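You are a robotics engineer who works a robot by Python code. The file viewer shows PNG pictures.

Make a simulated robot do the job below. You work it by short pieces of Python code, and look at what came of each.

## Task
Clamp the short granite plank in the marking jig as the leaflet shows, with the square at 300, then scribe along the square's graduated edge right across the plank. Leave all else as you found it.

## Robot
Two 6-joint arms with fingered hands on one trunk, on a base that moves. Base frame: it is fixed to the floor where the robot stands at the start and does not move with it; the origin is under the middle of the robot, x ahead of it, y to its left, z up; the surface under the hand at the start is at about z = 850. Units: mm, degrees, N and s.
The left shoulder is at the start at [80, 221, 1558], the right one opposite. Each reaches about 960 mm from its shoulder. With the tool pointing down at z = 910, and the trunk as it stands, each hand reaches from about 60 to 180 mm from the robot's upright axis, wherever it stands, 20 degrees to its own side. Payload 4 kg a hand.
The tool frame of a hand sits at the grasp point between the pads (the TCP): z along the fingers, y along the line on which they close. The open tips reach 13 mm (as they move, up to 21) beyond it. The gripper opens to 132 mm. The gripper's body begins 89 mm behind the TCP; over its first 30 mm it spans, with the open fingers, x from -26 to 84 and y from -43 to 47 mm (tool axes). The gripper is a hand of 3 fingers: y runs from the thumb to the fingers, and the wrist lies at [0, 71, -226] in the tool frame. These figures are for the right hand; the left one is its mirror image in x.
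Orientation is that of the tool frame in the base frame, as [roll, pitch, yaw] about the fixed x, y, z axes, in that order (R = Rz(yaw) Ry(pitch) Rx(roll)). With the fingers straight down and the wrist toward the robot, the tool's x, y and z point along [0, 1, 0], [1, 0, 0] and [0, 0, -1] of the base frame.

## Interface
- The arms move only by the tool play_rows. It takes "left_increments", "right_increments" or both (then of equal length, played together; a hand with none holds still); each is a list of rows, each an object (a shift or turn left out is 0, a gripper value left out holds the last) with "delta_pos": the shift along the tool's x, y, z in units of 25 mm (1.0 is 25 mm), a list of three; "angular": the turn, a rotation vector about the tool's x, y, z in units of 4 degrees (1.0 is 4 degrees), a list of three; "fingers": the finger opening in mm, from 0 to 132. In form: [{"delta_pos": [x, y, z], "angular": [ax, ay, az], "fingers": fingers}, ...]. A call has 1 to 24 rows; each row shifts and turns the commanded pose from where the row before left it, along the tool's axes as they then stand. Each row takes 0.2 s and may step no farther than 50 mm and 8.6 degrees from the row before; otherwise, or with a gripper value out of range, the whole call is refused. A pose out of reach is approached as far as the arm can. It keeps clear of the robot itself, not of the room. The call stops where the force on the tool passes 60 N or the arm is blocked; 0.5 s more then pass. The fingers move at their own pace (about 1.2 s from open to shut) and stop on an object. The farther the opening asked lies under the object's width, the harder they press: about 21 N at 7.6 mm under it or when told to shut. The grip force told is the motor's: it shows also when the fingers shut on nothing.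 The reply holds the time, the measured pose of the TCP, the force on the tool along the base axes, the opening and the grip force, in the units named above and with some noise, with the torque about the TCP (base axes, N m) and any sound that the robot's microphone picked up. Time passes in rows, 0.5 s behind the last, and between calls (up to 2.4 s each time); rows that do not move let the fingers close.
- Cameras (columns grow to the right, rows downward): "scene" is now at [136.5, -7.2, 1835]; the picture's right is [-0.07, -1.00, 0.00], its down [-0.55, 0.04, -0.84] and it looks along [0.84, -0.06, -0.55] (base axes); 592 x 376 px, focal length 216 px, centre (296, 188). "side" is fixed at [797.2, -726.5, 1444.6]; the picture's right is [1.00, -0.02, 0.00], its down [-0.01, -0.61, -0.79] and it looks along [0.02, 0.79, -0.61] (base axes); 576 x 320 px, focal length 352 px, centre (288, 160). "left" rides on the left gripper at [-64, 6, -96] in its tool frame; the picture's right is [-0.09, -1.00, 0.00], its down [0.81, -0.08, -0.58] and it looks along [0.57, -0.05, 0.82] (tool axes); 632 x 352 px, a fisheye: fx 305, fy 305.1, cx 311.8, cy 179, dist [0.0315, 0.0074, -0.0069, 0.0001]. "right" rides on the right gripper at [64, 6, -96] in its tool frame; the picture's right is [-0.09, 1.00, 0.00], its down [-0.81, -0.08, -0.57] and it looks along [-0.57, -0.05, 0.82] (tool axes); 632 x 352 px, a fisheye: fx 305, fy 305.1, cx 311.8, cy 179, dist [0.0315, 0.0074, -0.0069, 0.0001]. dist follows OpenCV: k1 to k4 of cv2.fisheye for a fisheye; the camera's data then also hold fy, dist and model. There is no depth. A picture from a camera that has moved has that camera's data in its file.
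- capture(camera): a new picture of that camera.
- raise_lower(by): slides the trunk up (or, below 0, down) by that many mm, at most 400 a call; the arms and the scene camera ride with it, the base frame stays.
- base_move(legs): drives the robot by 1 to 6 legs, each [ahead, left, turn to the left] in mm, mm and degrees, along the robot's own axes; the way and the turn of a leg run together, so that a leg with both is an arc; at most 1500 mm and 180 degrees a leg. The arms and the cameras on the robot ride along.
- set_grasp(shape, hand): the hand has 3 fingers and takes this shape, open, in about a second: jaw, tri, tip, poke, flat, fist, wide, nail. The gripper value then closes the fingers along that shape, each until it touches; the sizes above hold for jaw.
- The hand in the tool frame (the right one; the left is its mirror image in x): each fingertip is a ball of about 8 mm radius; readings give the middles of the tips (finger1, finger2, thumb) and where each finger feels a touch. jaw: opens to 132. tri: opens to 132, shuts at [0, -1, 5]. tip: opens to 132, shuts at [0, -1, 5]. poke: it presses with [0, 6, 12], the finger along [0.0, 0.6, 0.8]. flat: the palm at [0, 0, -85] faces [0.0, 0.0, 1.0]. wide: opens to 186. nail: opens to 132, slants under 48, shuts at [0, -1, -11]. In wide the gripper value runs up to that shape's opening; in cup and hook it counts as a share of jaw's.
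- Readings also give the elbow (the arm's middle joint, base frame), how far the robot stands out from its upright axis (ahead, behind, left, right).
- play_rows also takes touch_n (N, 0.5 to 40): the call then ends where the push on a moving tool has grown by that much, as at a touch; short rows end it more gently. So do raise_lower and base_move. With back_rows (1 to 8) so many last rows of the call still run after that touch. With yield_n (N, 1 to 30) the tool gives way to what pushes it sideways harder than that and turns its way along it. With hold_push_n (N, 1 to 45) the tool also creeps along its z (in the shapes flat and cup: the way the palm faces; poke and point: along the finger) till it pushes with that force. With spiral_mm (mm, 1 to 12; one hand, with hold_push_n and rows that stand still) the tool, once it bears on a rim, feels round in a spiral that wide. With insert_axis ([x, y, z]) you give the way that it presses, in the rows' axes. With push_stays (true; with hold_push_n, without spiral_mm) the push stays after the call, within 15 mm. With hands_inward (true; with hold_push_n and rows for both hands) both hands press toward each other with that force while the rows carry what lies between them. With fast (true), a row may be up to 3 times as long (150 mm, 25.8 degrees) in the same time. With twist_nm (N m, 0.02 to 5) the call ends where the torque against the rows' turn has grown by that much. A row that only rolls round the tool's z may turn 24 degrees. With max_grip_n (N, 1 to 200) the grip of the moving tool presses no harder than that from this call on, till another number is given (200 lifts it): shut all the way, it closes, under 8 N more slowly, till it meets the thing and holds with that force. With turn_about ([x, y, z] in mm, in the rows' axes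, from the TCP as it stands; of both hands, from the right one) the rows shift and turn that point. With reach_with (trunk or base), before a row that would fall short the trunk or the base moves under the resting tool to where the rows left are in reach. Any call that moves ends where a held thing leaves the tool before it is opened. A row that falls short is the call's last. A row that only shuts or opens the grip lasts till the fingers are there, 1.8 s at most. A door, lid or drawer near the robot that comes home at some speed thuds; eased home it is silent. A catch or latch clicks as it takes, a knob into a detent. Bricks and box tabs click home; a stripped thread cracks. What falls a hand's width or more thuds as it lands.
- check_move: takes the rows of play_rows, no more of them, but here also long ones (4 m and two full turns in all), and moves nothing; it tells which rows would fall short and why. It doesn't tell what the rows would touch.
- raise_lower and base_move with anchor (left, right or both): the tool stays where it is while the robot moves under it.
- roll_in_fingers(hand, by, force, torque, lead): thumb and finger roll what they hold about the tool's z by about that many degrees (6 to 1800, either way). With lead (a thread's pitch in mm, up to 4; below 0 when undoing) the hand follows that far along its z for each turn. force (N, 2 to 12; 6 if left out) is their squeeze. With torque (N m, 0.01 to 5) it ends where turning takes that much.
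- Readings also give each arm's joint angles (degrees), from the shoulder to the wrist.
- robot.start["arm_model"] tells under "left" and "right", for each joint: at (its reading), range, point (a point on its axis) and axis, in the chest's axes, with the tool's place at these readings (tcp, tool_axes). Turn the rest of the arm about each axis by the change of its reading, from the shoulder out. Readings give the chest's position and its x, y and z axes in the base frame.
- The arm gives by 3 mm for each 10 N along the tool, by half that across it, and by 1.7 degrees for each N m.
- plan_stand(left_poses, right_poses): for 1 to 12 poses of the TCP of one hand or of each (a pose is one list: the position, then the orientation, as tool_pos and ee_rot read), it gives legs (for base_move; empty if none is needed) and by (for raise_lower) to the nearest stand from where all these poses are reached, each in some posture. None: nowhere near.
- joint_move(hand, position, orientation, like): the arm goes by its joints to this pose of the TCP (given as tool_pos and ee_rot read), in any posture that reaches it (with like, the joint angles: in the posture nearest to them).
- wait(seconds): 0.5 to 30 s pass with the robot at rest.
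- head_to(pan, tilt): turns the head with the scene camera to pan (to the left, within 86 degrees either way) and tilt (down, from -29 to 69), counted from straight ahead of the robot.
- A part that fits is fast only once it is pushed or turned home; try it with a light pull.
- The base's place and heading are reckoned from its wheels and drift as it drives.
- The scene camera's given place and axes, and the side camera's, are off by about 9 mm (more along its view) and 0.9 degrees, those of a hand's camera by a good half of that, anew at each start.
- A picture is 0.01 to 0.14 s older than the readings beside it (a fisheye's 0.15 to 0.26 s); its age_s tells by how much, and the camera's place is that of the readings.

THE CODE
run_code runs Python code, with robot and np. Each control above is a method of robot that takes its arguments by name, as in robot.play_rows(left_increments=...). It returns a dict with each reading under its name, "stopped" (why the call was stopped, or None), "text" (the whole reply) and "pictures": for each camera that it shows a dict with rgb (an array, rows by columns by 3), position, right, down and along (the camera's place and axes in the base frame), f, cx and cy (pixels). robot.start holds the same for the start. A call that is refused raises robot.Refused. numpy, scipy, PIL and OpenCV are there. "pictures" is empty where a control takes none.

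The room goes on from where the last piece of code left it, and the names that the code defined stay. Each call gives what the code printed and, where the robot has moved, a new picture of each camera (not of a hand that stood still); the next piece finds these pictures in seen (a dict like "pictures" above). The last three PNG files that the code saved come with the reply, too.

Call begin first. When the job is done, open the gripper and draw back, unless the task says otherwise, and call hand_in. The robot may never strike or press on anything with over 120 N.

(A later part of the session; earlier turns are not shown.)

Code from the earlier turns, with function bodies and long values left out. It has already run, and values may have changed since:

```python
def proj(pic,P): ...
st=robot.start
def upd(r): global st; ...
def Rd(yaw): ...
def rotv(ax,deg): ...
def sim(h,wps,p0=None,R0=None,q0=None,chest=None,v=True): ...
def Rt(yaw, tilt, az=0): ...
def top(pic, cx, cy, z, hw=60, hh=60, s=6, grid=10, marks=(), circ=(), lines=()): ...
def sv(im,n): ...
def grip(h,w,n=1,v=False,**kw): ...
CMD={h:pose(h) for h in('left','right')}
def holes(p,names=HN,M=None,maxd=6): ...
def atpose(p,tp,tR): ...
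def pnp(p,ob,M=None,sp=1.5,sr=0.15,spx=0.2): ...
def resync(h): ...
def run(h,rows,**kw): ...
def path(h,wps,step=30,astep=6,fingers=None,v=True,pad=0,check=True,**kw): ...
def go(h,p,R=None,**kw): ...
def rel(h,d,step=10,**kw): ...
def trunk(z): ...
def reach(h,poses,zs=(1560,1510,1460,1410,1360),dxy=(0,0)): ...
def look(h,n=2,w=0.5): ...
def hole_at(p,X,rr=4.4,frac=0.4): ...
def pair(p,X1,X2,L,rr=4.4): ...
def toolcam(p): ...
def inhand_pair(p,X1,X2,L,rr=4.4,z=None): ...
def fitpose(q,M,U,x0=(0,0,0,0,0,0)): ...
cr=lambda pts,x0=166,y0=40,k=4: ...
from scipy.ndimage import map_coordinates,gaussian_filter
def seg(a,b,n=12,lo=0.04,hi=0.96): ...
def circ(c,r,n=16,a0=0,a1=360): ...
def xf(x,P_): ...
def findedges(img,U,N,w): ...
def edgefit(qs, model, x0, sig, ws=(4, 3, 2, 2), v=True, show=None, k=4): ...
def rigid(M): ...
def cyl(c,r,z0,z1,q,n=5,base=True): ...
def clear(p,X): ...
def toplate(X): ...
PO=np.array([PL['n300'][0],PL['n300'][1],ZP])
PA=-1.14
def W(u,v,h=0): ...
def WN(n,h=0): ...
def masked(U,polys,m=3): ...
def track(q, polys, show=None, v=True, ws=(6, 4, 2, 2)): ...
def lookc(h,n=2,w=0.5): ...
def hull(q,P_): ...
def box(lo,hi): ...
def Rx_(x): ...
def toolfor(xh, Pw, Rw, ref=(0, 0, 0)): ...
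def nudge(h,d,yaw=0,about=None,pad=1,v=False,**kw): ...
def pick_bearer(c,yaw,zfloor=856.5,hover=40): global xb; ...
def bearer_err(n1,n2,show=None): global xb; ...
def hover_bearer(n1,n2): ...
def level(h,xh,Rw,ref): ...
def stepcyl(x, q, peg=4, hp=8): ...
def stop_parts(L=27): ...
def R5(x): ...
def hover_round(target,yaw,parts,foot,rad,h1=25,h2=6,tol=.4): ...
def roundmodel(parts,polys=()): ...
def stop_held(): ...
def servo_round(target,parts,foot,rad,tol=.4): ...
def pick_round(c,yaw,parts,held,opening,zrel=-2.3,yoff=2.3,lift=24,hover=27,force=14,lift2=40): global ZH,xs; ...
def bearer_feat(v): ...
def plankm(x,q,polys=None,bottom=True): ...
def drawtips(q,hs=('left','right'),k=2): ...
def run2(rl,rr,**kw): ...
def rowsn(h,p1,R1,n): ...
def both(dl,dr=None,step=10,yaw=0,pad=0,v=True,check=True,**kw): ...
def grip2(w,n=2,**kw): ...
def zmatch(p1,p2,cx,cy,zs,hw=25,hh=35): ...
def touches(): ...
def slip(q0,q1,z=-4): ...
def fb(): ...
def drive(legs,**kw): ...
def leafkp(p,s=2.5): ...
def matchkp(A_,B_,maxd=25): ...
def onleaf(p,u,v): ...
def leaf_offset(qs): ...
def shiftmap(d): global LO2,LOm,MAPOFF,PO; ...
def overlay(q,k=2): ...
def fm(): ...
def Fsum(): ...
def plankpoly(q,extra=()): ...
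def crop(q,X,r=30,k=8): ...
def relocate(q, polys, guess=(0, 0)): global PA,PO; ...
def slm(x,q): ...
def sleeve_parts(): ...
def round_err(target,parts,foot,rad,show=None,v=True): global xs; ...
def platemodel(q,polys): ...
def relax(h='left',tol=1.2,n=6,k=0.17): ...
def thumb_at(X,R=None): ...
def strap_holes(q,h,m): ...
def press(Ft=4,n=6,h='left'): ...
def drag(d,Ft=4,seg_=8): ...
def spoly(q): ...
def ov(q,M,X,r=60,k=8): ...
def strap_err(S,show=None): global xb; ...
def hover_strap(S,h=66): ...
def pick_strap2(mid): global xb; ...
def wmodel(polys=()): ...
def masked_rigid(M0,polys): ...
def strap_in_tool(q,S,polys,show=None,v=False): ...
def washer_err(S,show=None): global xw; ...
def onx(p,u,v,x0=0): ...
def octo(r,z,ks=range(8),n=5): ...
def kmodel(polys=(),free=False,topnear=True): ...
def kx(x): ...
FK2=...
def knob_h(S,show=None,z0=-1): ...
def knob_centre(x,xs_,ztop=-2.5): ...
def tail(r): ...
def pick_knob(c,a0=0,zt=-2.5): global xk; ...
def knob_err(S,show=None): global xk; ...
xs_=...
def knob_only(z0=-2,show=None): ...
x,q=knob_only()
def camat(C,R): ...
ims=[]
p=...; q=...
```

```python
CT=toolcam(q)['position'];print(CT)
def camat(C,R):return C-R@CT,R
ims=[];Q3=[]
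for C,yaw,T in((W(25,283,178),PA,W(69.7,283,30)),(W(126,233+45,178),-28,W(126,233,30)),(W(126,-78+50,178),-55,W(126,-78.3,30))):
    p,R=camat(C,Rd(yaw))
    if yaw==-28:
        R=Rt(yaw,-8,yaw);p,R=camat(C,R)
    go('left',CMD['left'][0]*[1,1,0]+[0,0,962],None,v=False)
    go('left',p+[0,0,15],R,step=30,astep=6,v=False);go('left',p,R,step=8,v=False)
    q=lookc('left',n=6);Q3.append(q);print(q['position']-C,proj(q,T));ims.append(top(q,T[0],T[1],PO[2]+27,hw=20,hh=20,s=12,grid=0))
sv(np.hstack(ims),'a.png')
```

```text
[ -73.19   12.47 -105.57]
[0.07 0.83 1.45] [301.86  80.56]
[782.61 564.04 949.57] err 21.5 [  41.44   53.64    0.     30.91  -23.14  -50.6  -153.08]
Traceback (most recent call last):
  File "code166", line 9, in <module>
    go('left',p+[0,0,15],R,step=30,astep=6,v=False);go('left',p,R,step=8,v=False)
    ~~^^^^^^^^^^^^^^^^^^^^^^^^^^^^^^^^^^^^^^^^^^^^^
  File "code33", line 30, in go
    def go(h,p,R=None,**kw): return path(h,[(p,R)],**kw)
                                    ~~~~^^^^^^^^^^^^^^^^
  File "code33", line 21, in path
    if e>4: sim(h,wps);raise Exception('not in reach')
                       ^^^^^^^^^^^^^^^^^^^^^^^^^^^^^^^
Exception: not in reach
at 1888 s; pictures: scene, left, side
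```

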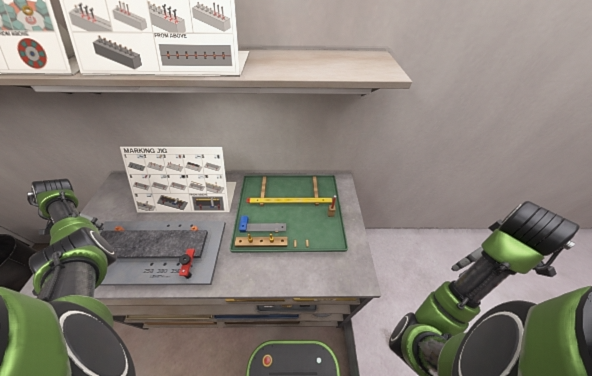

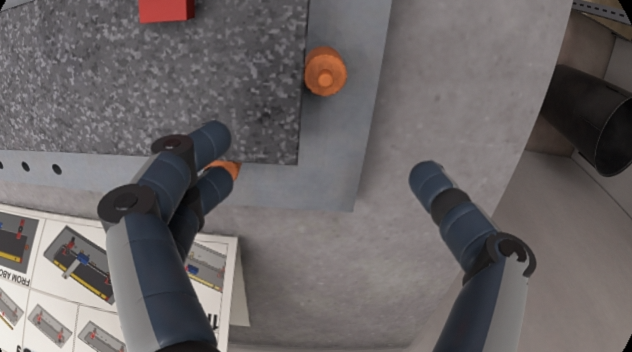

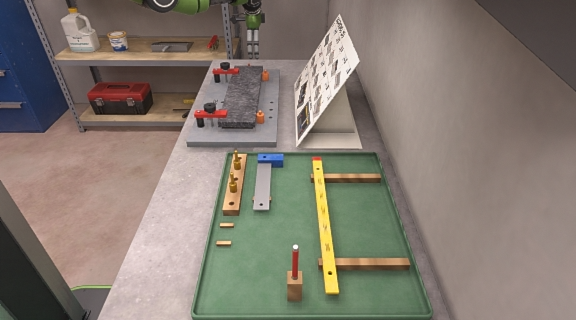

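```python
go('left',W(70,230,140),Rd(20),step=25,v=False)
trunk(1400)
for C,yaw,T in((W(126,233-50,178),45,W(126,233,30)),(W(126,-78+50,178),-55,W(126,-78.3,30))):
    p,R=camat(C,Rd(yaw))
    go('left',CMD['left'][0]*[1,1,0]+[0,0,962],None,v=False)
    go('left',p+[0,0,15],R,step=30,astep=6,v=False);go('left',p,R,step=8,v=False)
    q=lookc('left',n=6);Q3.append(q);print(q['position']-C,proj(q,T));ims.append(top(q,T[0],T[1],PO[2]+27,hw=20,hh=20,s=12,grid=0))
sv(np.hstack(ims),'a.png')
```

```text
trunk [168.8, -176.8, 1400.2] None
[766.93 545.75 958.73] err 36.6 [ 40.01  58.24   0.    32.   -38.23 -93.81 -85.21]
Traceback (most recent call last):
  File "code167", line 6, in <module>
    go('left',p+[0,0,15],R,step=30,astep=6,v=False);go('left',p,R,step=8,v=False)
    ~~^^^^^^^^^^^^^^^^^^^^^^^^^^^^^^^^^^^^^^^^^^^^^
  File "code33", line 30, in go
    def go(h,p,R=None,**kw): return path(h,[(p,R)],**kw)
                                    ~~~~^^^^^^^^^^^^^^^^
  File "code33", line 21, in path
    if e>4: sim(h,wps);raise Exception('not in reach')
                       ^^^^^^^^^^^^^^^^^^^^^^^^^^^^^^^
Exception: not in reach
at 1891 s; pictures: scene, right, left, side
```

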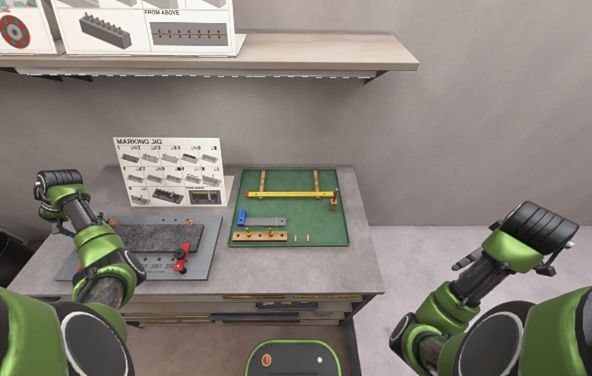

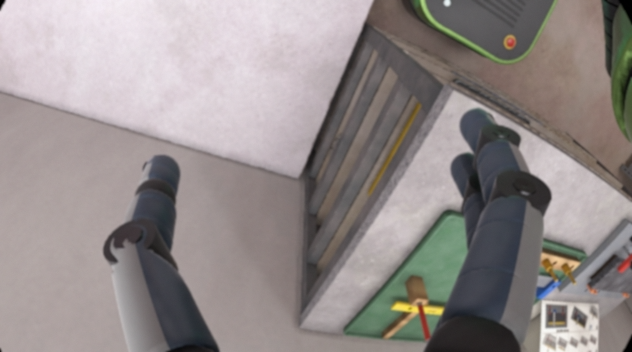

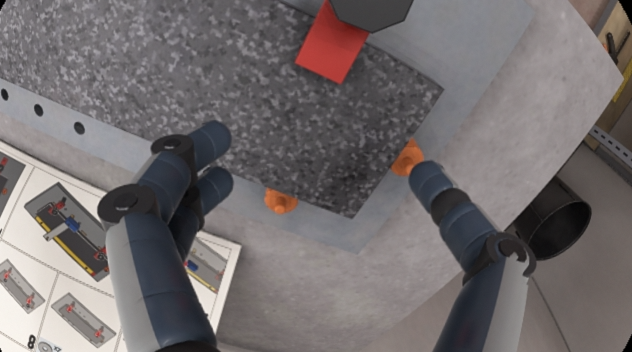

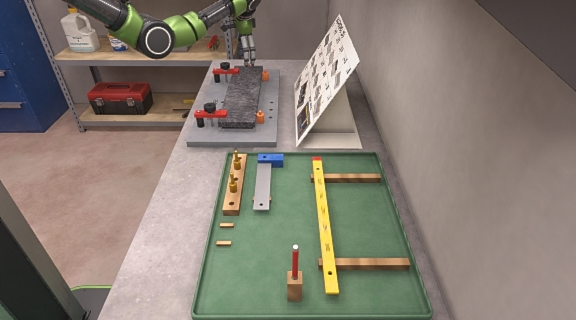

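```python
for C,yaw,T in((W(126,233+40,178),-26,W(126,233,30)),(W(126,-78+50,178),-55,W(126,-78.3,30))):
    p,R=camat(C,Rd(yaw))
    go('left',CMD['left'][0]*[1,1,0]+[0,0,962],None,v=False)
    go('left',p+[0,0,15],R,step=30,astep=6,v=False);go('left',p,R,step=8,v=False)
    q=lookc('left',n=6);Q3.append(q);print(q['position']-C,proj(q,T));ims.append(top(q,T[0],T[1],PO[2]+27,hw=20,hh=20,s=12,grid=0))
sv(np.hstack(ims),'a.png')
for q,n,(a,b) in zip(Q3,('sE','sL','sR'),((W(40,283,35.5),W(100,283,35.5)),(W(126,205,35.5),W(126,262,35.5)),(W(126,-105,35.5),W(126,-50,35.5)))):
    c=WN(n,27);nn=np.cross(b-a,[0,0,1]);nn/=np.linalg.norm(nn);nn*=np.sign(nn@(c-a));an=np.degrees(np.arctan2(nn[1],nn[0]))
    m1=lambda x,q:circ([x[0],x[1],c[2]],x[2],30,an-75,an+75)
    x1=edgefit(q,m1,[c[0],c[1],12],[3,3,.05],ws=(7,4,2,2),v=False)
    m2=lambda x,q:seg(a+nn*x[0],b+nn*x[1],30)
    x2=edgefit(q,m2,[0,0],[3,3],ws=(5,3,2),v=False)
    print(n,'gap %.2f'%((np.r_[x1[:2],0]-a)@nn-x2.mean()-12),x1,x2)
```

```text
[ 0.18  0.65 -0.39] [229.4   21.59]
[-0.52 -0.51 -0.33] [244.86  69.4 ]
sE gap -0.62 [671.   598.05  11.98] [0.33 0.65]
sL gap -0.26 [735.58 533.49  11.97] [-1.14 -0.94]
sR gap -0.38 [732.99 223.16  11.99] [2.8  1.63]
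at 1901 s; pictures: scene, left, side, a.png
```

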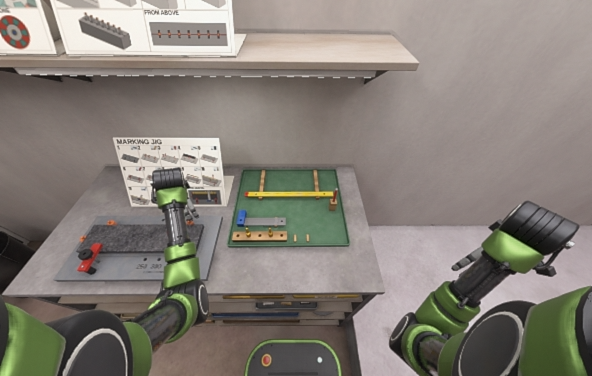

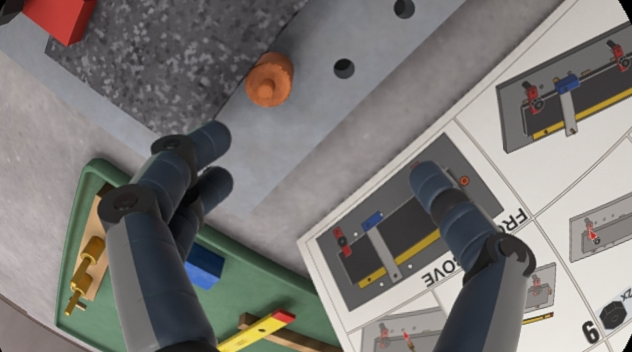

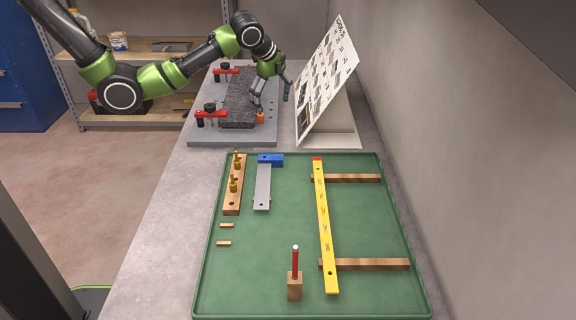

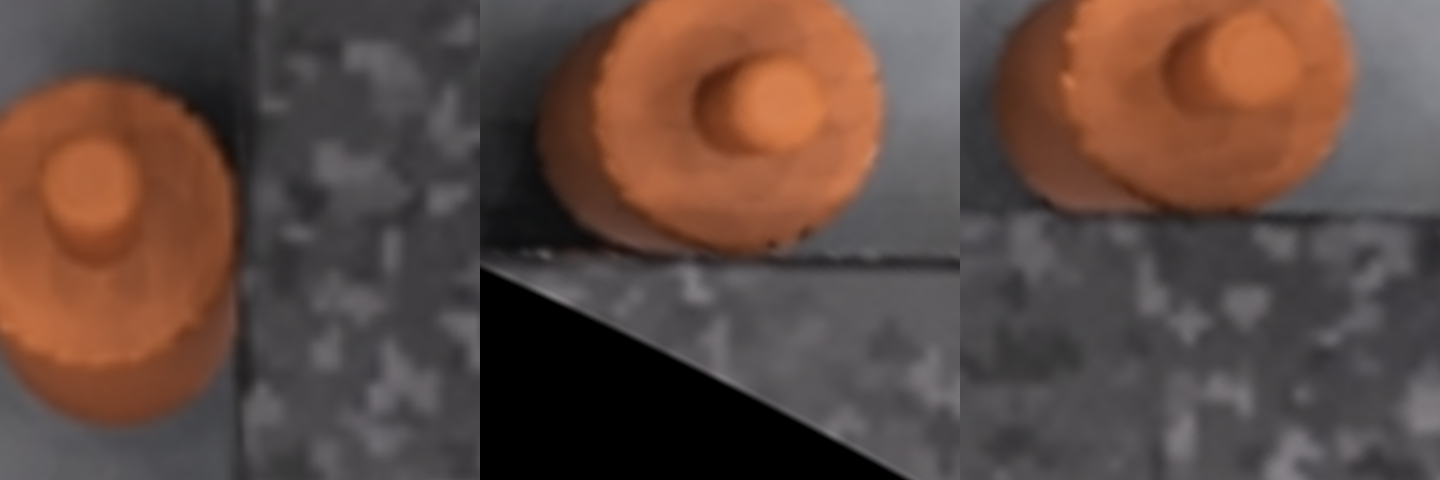

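```python
go('left',W(60,-90,130),Rd(-20),step=25,v=False)
trunk(1450)
grip('left',50,2)
def on_knob(S,yaw):
    go('left',WN('stud'+S,100),Rd(yaw),step=20,v=False)
    r=go('left',WN('stud'+S,70),Rd(yaw),step=4,touch_n=3,v=False);assert not r['stopped']
    x,q=knob_only()
    nudge('left',CMD['left'][1]@(x[:3]-[0,.8,-2]),-x[5])
    x,q=knob_only()
    if np.linalg.norm(x[:3]-[0,.8,-2])>.9:nudge('left',CMD['left'][1]@(x[:3]-[0,.8,-2])*.7)
    grip('left',0,4,v=True,max_grip_n=200);relax()
def tq(n=3):
    T=[]
    for i in range(n):r=upd(robot.wait(seconds=.5));T.append(r['left_torque'][2])
    return np.mean(T)
def tighten(Tmax,n=12,da=2.5):
    for i in range(n):
        r=upd(robot.play_rows(left_increments=[dict(angular=[0,0,da/4]),{}],turn_about=[0,.8,0]))
        p,R=CMD['left'];CMD['left']=(p,R@rotv([0,0,1],da))
        s=[k for k in r if 'sound' in k or 'hear' in k];T=tq(2)
        print('yaw %.1f T %.2f'%(st['left_ee_rot'][2],T),st['left_mean force'],st['left_grip_width'],st['left_grip_force'],[(k,r[k]) for k in s],r['stopped'])
        if T>Tmax or s or r['stopped']:break
on_knob('R',7.8)
tighten(.5,10)
x,q=knob_only()
```

```text
trunk [168.8, -177.6, 1450.5] None
knob [ 1.7  -0.3  -1.54  0.04 -0.09 -0.27] res 0.34 world [585.56 201.63 943.14]
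knob [ 0.72  0.67 -2.09  0.06 -0.07  0.09] res 0.36 world [586.84 201.45 944.01]
left: t=1913.2 pos=[585.0, 200.5, 941.7] rot=[179.7, 0.0, 8.0] F=[-0.2, -0.1, -0.2] T=[-0.06, 0.01, -0.05] w=28.8 gf=17.3 q=[16.1, -2.2, 0.0, 114.4, -40.6, -102.6, -109.5] stop=None [[-11.8, 19.7, 5.4], [12.0, 22.0, 4.1], [0.4, -23.8, 4.4]]
relax [-0.55, 0.68, 0.23] [585.0, 200.5, 941.7]
yaw 5.6 T 0.16 [-3.08, -1.77, 0.06] 28.4 21.4 [] None
yaw 3.5 T 0.20 [-2.83, -1.86, -0.1] 28.3 20.5 [] None
yaw 0.8 T 0.20 [-1.5, -2.22, -0.03] 28.3 21.3 [] None
yaw -1.7 T 0.20 [-3.42, -2.77, 0.08] 28.3 20.6 [] None
yaw -4.2 T 0.19 [-2.41, -2.38, -0.46] 28.3 20.9 [] None
yaw -6.6 T 0.22 [-2.93, -1.98, -0.02] 28.3 20.6 [] None
yaw -9.5 T 0.22 [-3.54, -1.72, 0.27] 28.4 21.0 [] None
yaw -11.5 T 0.22 [-1.76, -1.82, 0.65] 28.5 20.9 [] None
yaw -13.9 T 0.24 [-3.12, 0.05, 0.66] 28.5 21.2 [] None
yaw -16.5 T 0.25 [-3.45, -1.95, 0.27] 28.5 20.7 [] None
knob [ 0.83  1.22 -2.87  0.27 -0.03 -3.43] res 0.40 world [585.73 201.16 944.25]
at 1931 s; pictures: scene, right, left, side
```

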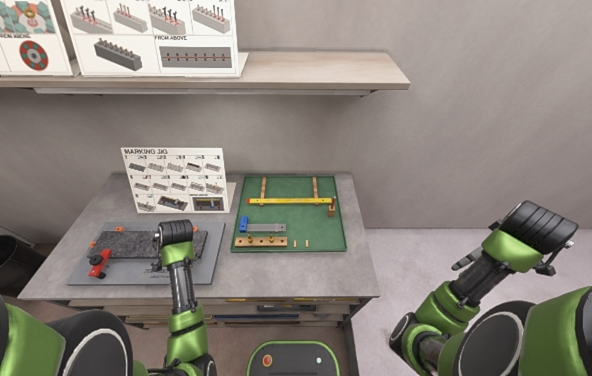

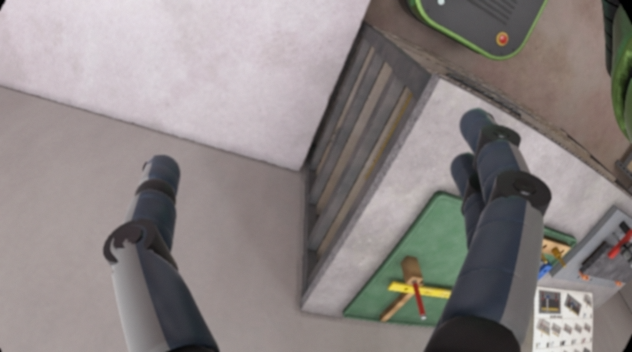

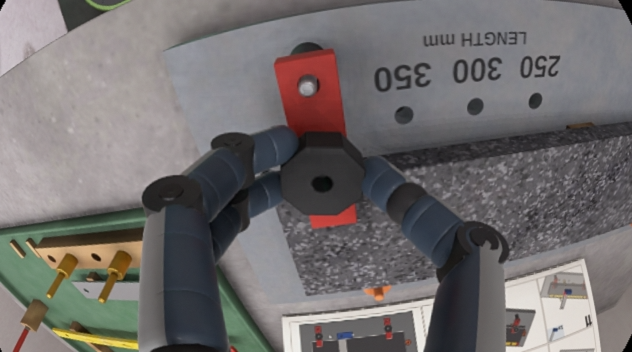

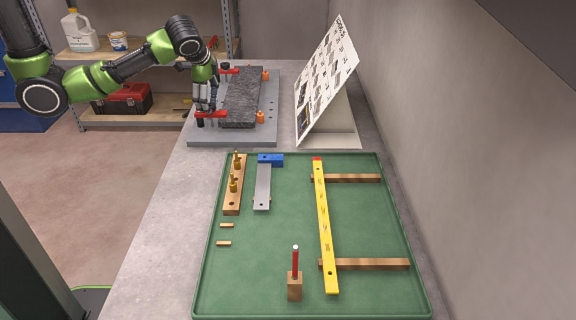

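```python
tighten(.5,5,4.)
def regrip(yaw):
    p,R=CMD['left'];grip('left',48,3)
    x,q=knob_only();p,R=CMD['left'];y0=np.degrees(np.arctan2(R[1,0],R[0,0]))-x[5]
    y=y0+45*np.round((yaw-y0)/45)
    go('left',p+R@(x[:3]-[0,.8,-2]),Rd(y),astep=6,v=False,pad=1)
    x,q=knob_only()
    nudge('left',CMD['left'][1]@(x[:3]-[0,.8,-2])*.8,-x[5])
    grip('left',0,4);relax()
regrip(8)
tighten(.55,9,5.)
```

```text
yaw -20.6 T 0.26 [-3.46, -2.36, 0.32] 28.5 20.6 [] None
yaw -24.4 T 0.24 [-2.62, 0.38, -0.2] 28.4 21.4 [] None
yaw -28.6 T 0.28 [-5.24, -1.59, -0.08] 28.1 21.1 [] None
yaw -32.6 T 0.28 [-3.8, 0.61, -0.07] 28.1 20.8 [] None
yaw -36.6 T 0.33 [-5.59, 0.05, -0.44] 28.1 21.6 [] None
knob [ 1.15  1.26 -3.22  0.02  0.01 -5.86] res 0.29 world [585.43 201.71 944.08]
knob [-0.51  0.27 -1.27  0.03 -0.08 -2.17] res 0.33 world [586.18 200.2  943.45]
relax [-2.53, -1.94, -0.27] [585.8, 203.6, 939.6]
yaw 11.5 T 0.31 [-0.22, 0.69, 0.15] 31.1 21.0 [] None
yaw 6.4 T 0.34 [-0.01, -1.96, 0.18] 31.0 21.0 [] None
yaw 1.5 T 0.33 [-0.08, 0.06, -0.22] 31.1 21.5 [] None
yaw -3.6 T 0.36 [2.72, -2.03, -0.19] 29.6 20.8 [] None
yaw -8.5 T 0.39 [0.11, -2.28, 0.33] 29.7 21.4 [] None
yaw -13.3 T 0.36 [0.28, -2.39, 0.18] 29.7 21.2 [] None
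yaw -18.5 T 0.30 [-2.53, -2.52, -0.05] 29.7 20.9 [] None
yaw -23.6 T 0.36 [-4.22, -1.53, 0.41] 29.7 20.9 [] None
yaw -28.2 T 0.39 [-3.42, -0.36, 0.18] 29.7 21.2 [] None
at 1970 s; pictures: scene, left, side
```

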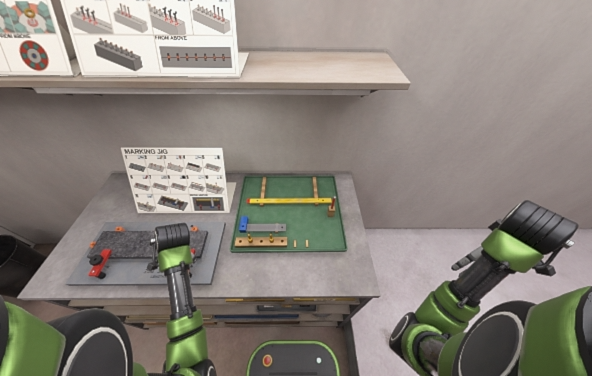

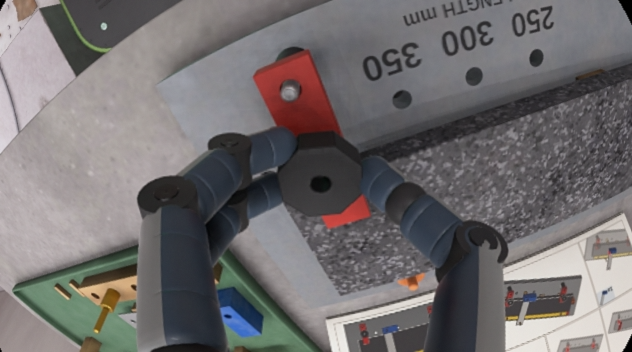

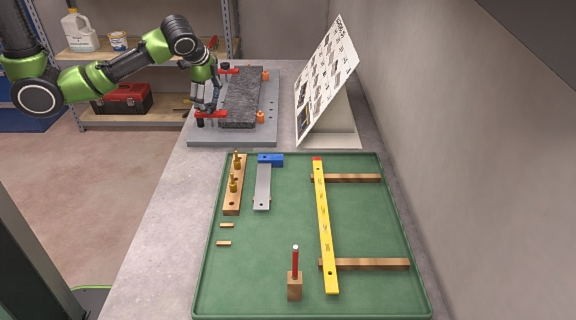

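```python
regrip(10)
tighten(.58,9,5.)
x,q=knob_only()
```

```text
knob [ -0.     1.99  -3.08   0.01  -0.03 -11.98] res 0.33 world [585.63 200.9  943.92]
knob [-0.52  1.63 -0.9   0.05 -0.12 -1.25] res 0.29 world [585.96 200.19 943.38]
[585.75 200.86 941.68] err 6.7 [  15.95    1.89    0.    110.14  -43.84 -115.    -94.03]
Traceback (most recent call last):
  File "code171", line 1, in <module>
    regrip(10)
    ~~~~~~^^^^
  File "code170", line 8, in regrip
    nudge('left',CMD['left'][1]@(x[:3]-[0,.8,-2])*.8,-x[5])
    ~~~~~^^^^^^^^^^^^^^^^^^^^^^^^^^^^^^^^^^^^^^^^^^^^^^^^^^
  File "code43", line 4, in nudge
    return path(h,[(c+Q@(p-c)+np.array(d,float),Q@R)],step=8,astep=3,pad=pad,v=v,**kw)
  File "code33", line 21, in path
    if e>4: sim(h,wps);raise Exception('not in reach')
                       ^^^^^^^^^^^^^^^^^^^^^^^^^^^^^^^
Exception: not in reach
at 1975 s; pictures: scene, left, side
```

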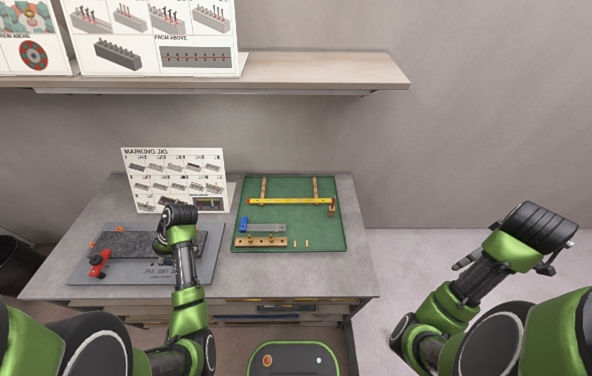

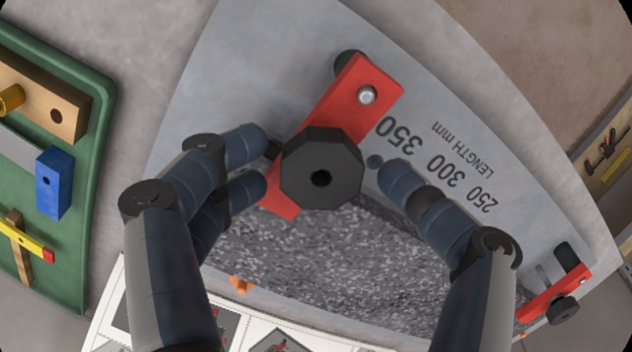

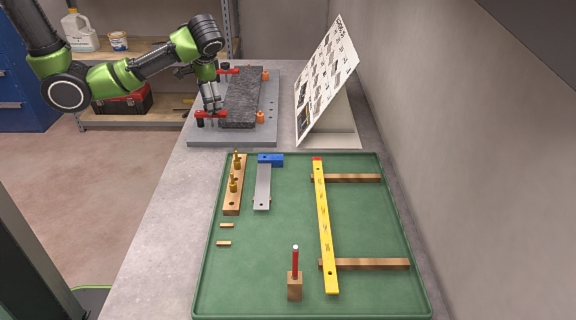

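```python
def regrip(yaw,off=8):
    p,R=CMD['left'];grip('left',48,3)
    x,q=knob_only();p,R=CMD['left'];y0=np.degrees(np.arctan2(R[1,0],R[0,0]))-x[5]-off
    y=y0+45*np.round((yaw-y0)/45)
    go('left',p+R@(x[:3]-[0,.8,-2]),Rd(y),astep=6,v=False,pad=1)
    x,q=knob_only()
    nudge('left',CMD['left'][1]@(x[:3]-[0,.8,-2])*.8)
    grip('left',0,4);relax()
regrip(5,9)
tighten(.58,11,5.)
x,q=knob_only()
```

```text
knob [-0.58  1.64 -0.92  0.04 -0.13 -1.13] res 0.29 world [585.91 200.16 943.4 ]
knob [ 0.14 -0.11 -1.62  0.01 -0.06 -8.63] res 0.31 world [585.99 200.37 943.71]
relax [1.23, 0.6, 1.53] [585.7, 200.5, 941.5]
yaw 15.6 T 0.30 [-3.2, -1.53, -0.21] 29.2 20.6 [] None
yaw 10.8 T 0.41 [-3.62, -1.45, 0.81] 29.2 21.2 [] None
yaw 6.0 T 0.42 [-3.58, -1.31, 1.33] 29.2 20.6 [] None
yaw 0.8 T 0.46 [-3.65, 0.08, 0.12] 29.2 20.8 [] None
yaw -3.8 T 0.50 [-5.13, 0.17, 0.18] 29.2 20.7 [] None
yaw -9.1 T 0.50 [-5.49, 0.11, -0.29] 29.2 20.8 [] None
yaw -13.7 T 0.53 [-5.29, 0.63, 1.19] 29.3 21.1 [] None
yaw -18.8 T 0.55 [-5.72, 0.71, 0.15] 29.3 20.9 [] None
yaw -23.9 T 0.60 [-5.7, 2.89, 1.7] 29.3 20.8 [] None
knob [  1.32  -0.24  -2.35   0.11  -0.02 -16.15] res 0.40 world [586.44 200.97 943.89]
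at 2002 s; pictures: scene, left, side
```

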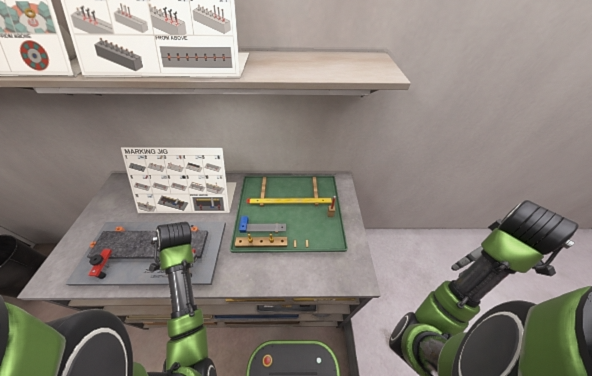

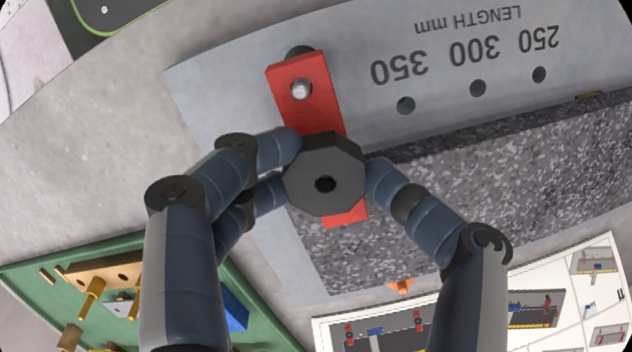

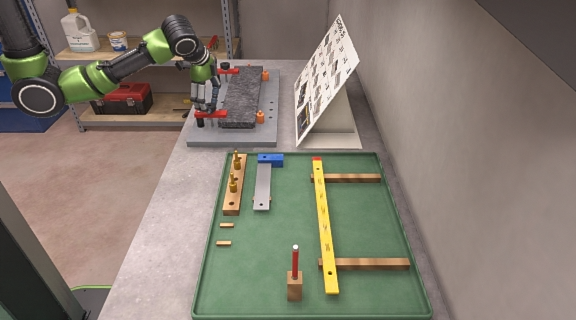

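```python
grip('left',50,3)
rel('left',[0,0,30],step=6,v=False)
go('left',WN('studL',105),Rd(45),step=30,v=False)
r=go('left',WN('studL',70),Rd(45),step=4,touch_n=3,v=False);assert not r['stopped']
regrip(45,8)
tighten(.58,12,5.)
x,q=knob_only()
```

```text
knob [-2.44  2.36 -4.24  0.04  0.07 -5.51] res 0.24 world [591.69 514.88 944.14]
knob [-0.43  0.6  -1.31  0.04  0.11 -7.86] res 0.24 world [591.01 514.92 944.38]
relax [-0.15, 0.02, -0.01] [589.8, 514.8, 941.6]
yaw 37.6 T 0.19 [-0.51, 1.01, -0.2] 28.3 20.4 [] None
yaw 32.8 T 0.14 [-0.81, -0.03, -0.08] 28.4 20.6 [] None
yaw 28.3 T 0.20 [-2.18, 1.01, -0.03] 28.4 20.9 [] None
yaw 22.9 T 0.21 [-3.19, 0.82, -1.98] 28.6 21.3 [] None
yaw 18.1 T 0.21 [-3.27, 1.57, -1.07] 28.6 21.3 [] None
yaw 12.8 T 0.22 [-4.31, -0.79, -0.29] 28.5 20.4 [] None
yaw 8.0 T 0.24 [-4.33, 1.68, 0.23] 28.6 21.0 [] None
yaw 2.9 T 0.29 [-3.31, -0.92, 0.24] 28.6 20.6 [] None
yaw -2.2 T 0.22 [-5.32, 0.88, 0.31] 28.6 20.9 [] None
yaw -7.0 T 0.29 [-5.69, 1.49, -0.24] 28.6 20.4 [] None
yaw -12.0 T 0.30 [-5.25, 1.29, 0.6] 28.6 21.0 [] None
yaw -17.0 T 0.30 [-6.16, 0.66, 0.19] 28.6 20.4 [] None
knob [ 1.44 -0.2  -2.48  0.04 -0.02 32.58] res 0.43 world [590.99 514.82 944.52]
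at 2041 s; pictures: scene, left, side
```

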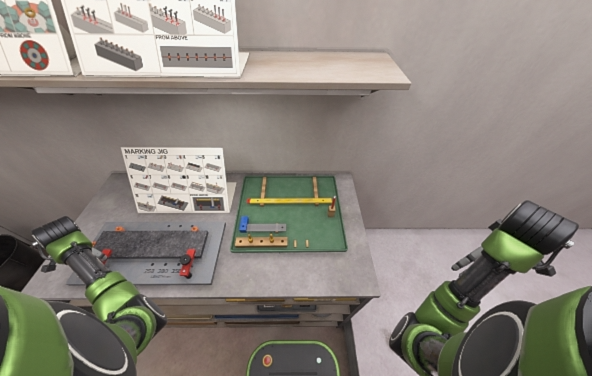

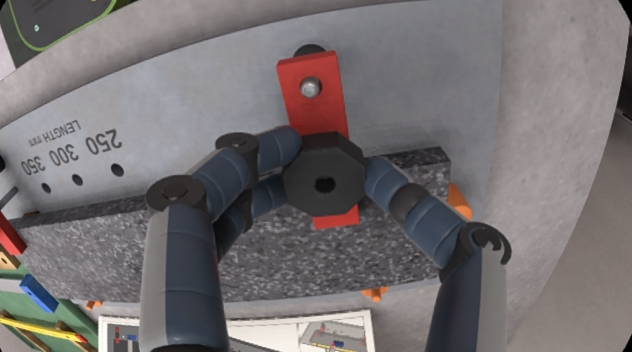

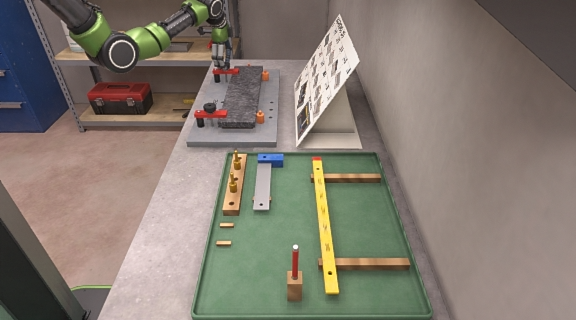

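```python
regrip(50,8)
tighten(.58,14,5.)
x,q=knob_only()
```

```text
knob [ 1.57 -0.58 -2.79 -0.   -0.   31.68] res 0.36 world [591.07 515.1  944.78]
knob [-1.77 -1.19 -0.34  0.2   0.05 -8.88] res 0.34 world [590.07 514.87 943.88]
relax [-0.43, 0.68, 0.06] [590.4, 515.8, 941.3]
yaw 28.3 T 0.28 [-0.35, 1.0, -0.05] 29.4 21.6 [] None
yaw 23.2 T 0.34 [-0.4, 0.58, -0.33] 29.3 21.2 [] None
yaw 18.2 T 0.33 [-2.47, 1.37, 0.1] 29.3 20.7 [] None
yaw 13.4 T 0.38 [-0.29, 0.56, -0.02] 29.3 20.7 [] None
yaw 8.4 T 0.36 [-0.04, 3.27, -0.28] 29.2 21.0 [] None
yaw 3.5 T 0.41 [-0.22, 4.08, 0.08] 29.1 20.9 [] None
yaw -1.4 T 0.40 [0.54, 3.63, -0.39] 29.1 20.9 [] None
yaw -6.2 T 0.43 [0.0, 4.39, 0.14] 28.7 21.1 [] None
yaw -11.1 T 0.47 [0.49, 4.06, -0.11] 28.7 21.0 [] None
yaw -16.6 T 0.51 [-2.15, 3.35, -0.19] 28.7 20.4 [] None
yaw -21.2 T 0.52 [-2.06, 4.26, -0.13] 28.7 20.9 [] None
yaw -26.5 T 0.54 [0.27, 2.36, 0.47] 28.7 20.9 [] None
yaw -28.6 T 0.55 [-2.03, 3.8, 0.12] 28.7 21.4 [] None
yaw -28.6 T 0.55 [-3.62, 5.3, 0.7] 28.7 21.1 [] None
knob [  0.82   0.93  -2.33   0.17  -0.02 -18.34] res 0.41 world [589.77 516.22 944.4 ]
at 2078 s; pictures: scene, left, side
```

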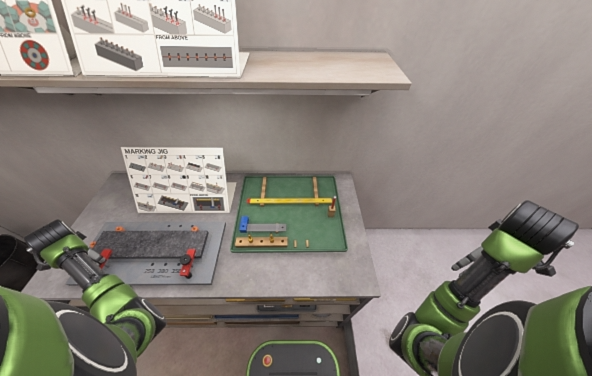

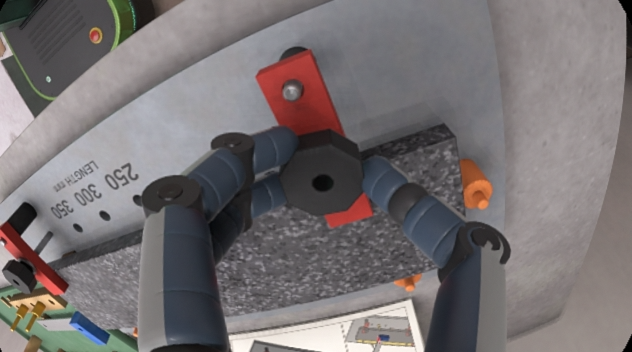

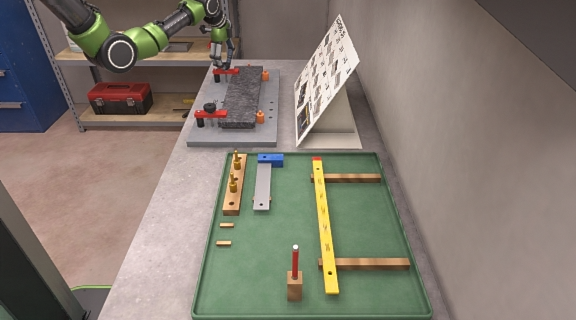

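```python
grip('left',48,3);resync('left')
regrip(25,8)
tighten(.59,8,4.)
x,q=knob_only()
grip('left',50,3);rel('left',[0,0,35],step=6)
```

```text
knob [  1.18   0.55  -2.04   0.06  -0.   -18.9 ] res 0.34 world [591.5  517.61 943.79]
knob [ -2.5   -0.62  -2.39   0.13  -0.03 -10.22] res 0.37 world [590.57 516.99 943.85]
relax [-0.11, -0.75, -0.16] [590.6, 516.2, 940.3]
yaw 22.9 T 0.28 [-0.37, -0.24, -1.69] 30.0 21.2 [] None
yaw 19.0 T 0.45 [-2.14, -0.17, 0.11] 30.0 20.9 [] None
yaw 15.5 T 0.54 [-4.6, -0.33, 0.07] 30.0 21.0 [] None
yaw 11.7 T 0.61 [-4.72, -0.03, -0.75] 30.0 20.9 [] None
knob [ 1.14  0.59 -2.31  0.19  0.   24.15] res 0.40 world [590.88 516.02 944.03]
left: t=2105.2 pos=[591.3, 514.9, 976.5] rot=[180.0, -0.5, 10.5] F=[-0.6, -0.8, 0.2] T=[-0.03, -0.01, -0.05] w=49.9 gf=0.0 q=[50.3, 25.8, 0.0, 83.0, -30.1, -82.2, -131.3] stop=None
at 2105 s; pictures: scene, left, side
```

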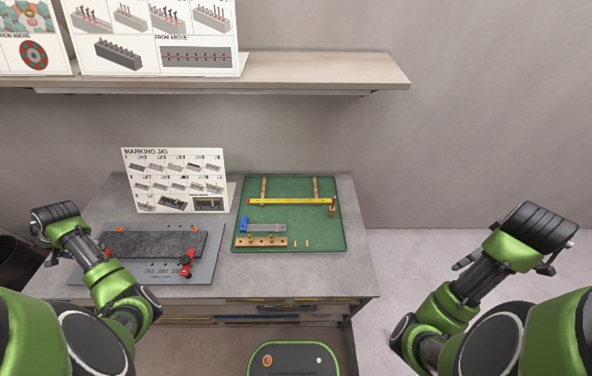

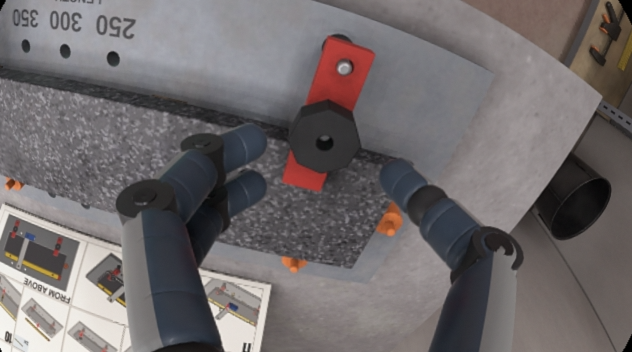

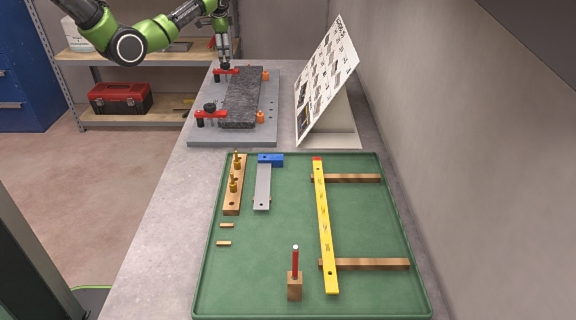

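```python
for q,n in zip(Q3,('sE','sL','sR')):
    c=WN(n,27)
    a=np.degrees(np.arctan2(*(c-q['position'])[1::-1]))
    x1=edgefit(q,lambda x,q:circ([x[0],x[1],c[2]],x[2],30,a-80,a+80),[c[0]+2,c[1]-1,12],[3,3,.05],ws=(7,4,2,2),v=False)
    x2=edgefit(q,lambda x,q:circ([x1[0],x1[1],c[2]+x[0]],x[1],20,a-90,a+90),[11,3.6],[3,1],ws=(3,2,2),v=False);print(n,x1,x2)
path('left',[((620,250,990),Rd(-20)),((720,-50,1010),Rd(-70)),((800,-150,1030),Rd(-91))],step=35,astep=6)
trunk(1360)
r=upd(robot.set_grasp(shape='nail',hand='left'));grip('left',44,4)
reach('left',[((889,-175,875),Rd(-91)),((889,-175,1015),Rd(-91)),((760,-175,1015),Rd(-91)),((889,-90,920),Rd(-87))],zs=(1450,1400,1360))
go('left',(889,-100,925),Rd(-87),step=20)
qa=lookc('left',n=4)
go('left',(889,-300,925),Rd(-91),step=20)
qb=lookc('left',n=4)
sv(np.vstack([top(qa,890,-90,879,hw=80,hh=25,s=8),top(qb,890,-310,879,hw=80,hh=25,s=8)]),'a.png')
```

```text
sE [670.98 598.15  11.94] [9.25 3.52]
sL [735.9  533.56  11.81] [10.31  3.07]
sR [733.19 223.34  11.98] [9.5  3.55]
!! off [-18.1  -6.8   1.7]
left: t=2111.0 pos=[781.9, -156.8, 1031.7] rot=[-179.8, 0.1, -92.9] F=[-0.4, -0.1, 1.4] T=[0.03, 0.01, 0.01] w=49.9 gf=0.1 q=[-21.8, 23.0, 0.0, 96.8, -13.1, -81.5, -162.3] stop=None
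trunk [170.1, -179.8, 1360.4] None
1450  [38 -43 -151] [65 -67 -159] [96 -81 -157] [59 -55 -160]
1400  [51 -53 -155] [70 -74 -161] [100 -88 -159] [67 -63 -161]
1360  [58 -60 -157] [73 -79 -162] [103 -93 -161] [72 -69 -163]
left: t=2118.2 pos=[888.8, -101.6, 925.6] rot=[179.9, 0.2, -88.5] F=[1.2, -0.1, 0.2] T=[0.03, 0.01, 0.0] w=43.9 gf=0.2 q=[-13.2, 35.2, 0.0, 73.9, -11.1, -70.4, -164.0] stop=None
left: t=2121.2 pos=[886.8, -302.5, 924.1] rot=[-179.8, 0.4, -91.8] F=[-0.3, -1.2, -0.6] T=[-0.03, 0.02, 0.02] w=43.9 gf=0.0 q=[-30.0, 50.2, 0.0, 46.4, -21.3, -61.9, -146.5] stop=None
at 2122 s; pictures: scene, right, left, side, a.png
```

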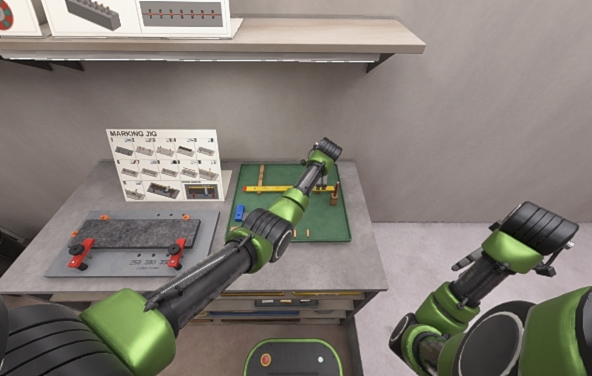

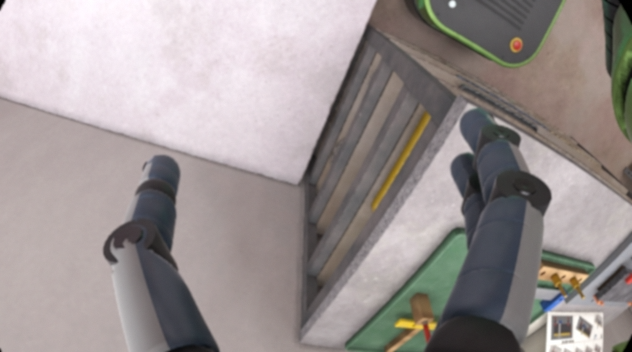

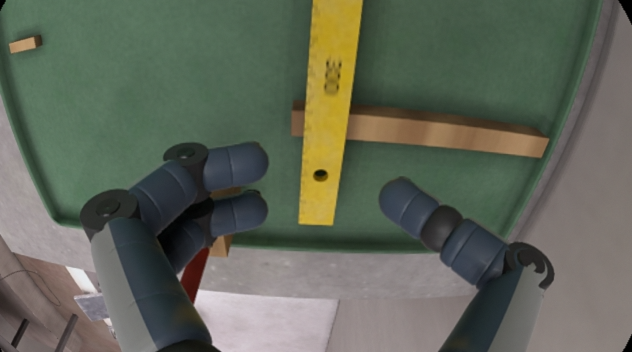

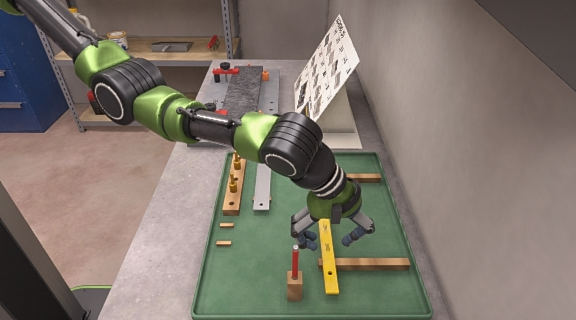

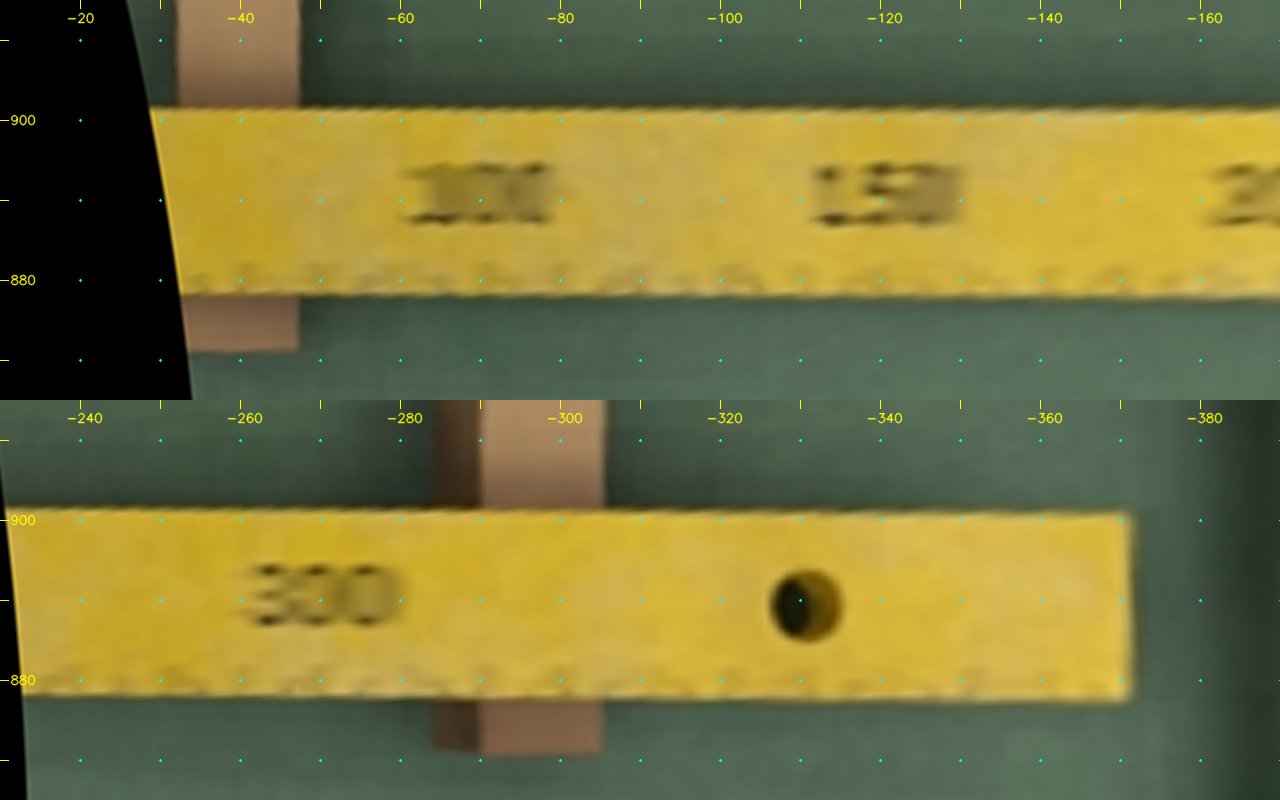

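```python
RW=11.75
ER=np.vstack([seg([-45,-RW,0],[190,-RW,0],50),seg([-45,RW,0],[190,RW,0],50),circ([160,0,0],4.5,10,-80,80),seg([200,-RW,0],[200,RW,0],6,.2,.8)])
go('left',(889.7,-171,905),Rd(-90.2),step=15)
grip('left',26,3)
q=lookc('left',n=3);t=q['tR'].T@(np.r_[889.7,-171,879]-q['tp'])
x=edgefit(toolcam(q),rigid(ER),[*t,0,0,0],[2,2,1,.1,.2,1],ws=(5,3,2,2),show='a.png',k=3)
print(q['tp']+q['tR']@x[:3])
sv(top(q,890,-185,879,hw=50,hh=25,s=10),'b.png')
```

```text
left: t=2124.2 pos=[889.2, -172.2, 906.2] rot=[-179.8, 0.2, -91.3] F=[-0.3, 0.8, 0.1] T=[0.02, -0.04, 0.04] w=43.9 gf=0.0 q=[-19.4, 38.2, 0.0, 65.4, -13.7, -65.5, -159.4] stop=None
fit [-0.85  0.   28.67 -0.01  0.71 -0.66] n 116 med 0.09 sd [0.71 0.04 0.27 0.1  0.15 0.02]
[ 889.47 -170.81  877.05]
at 2126 s; pictures: scene, left, side, a.png, b.png
```

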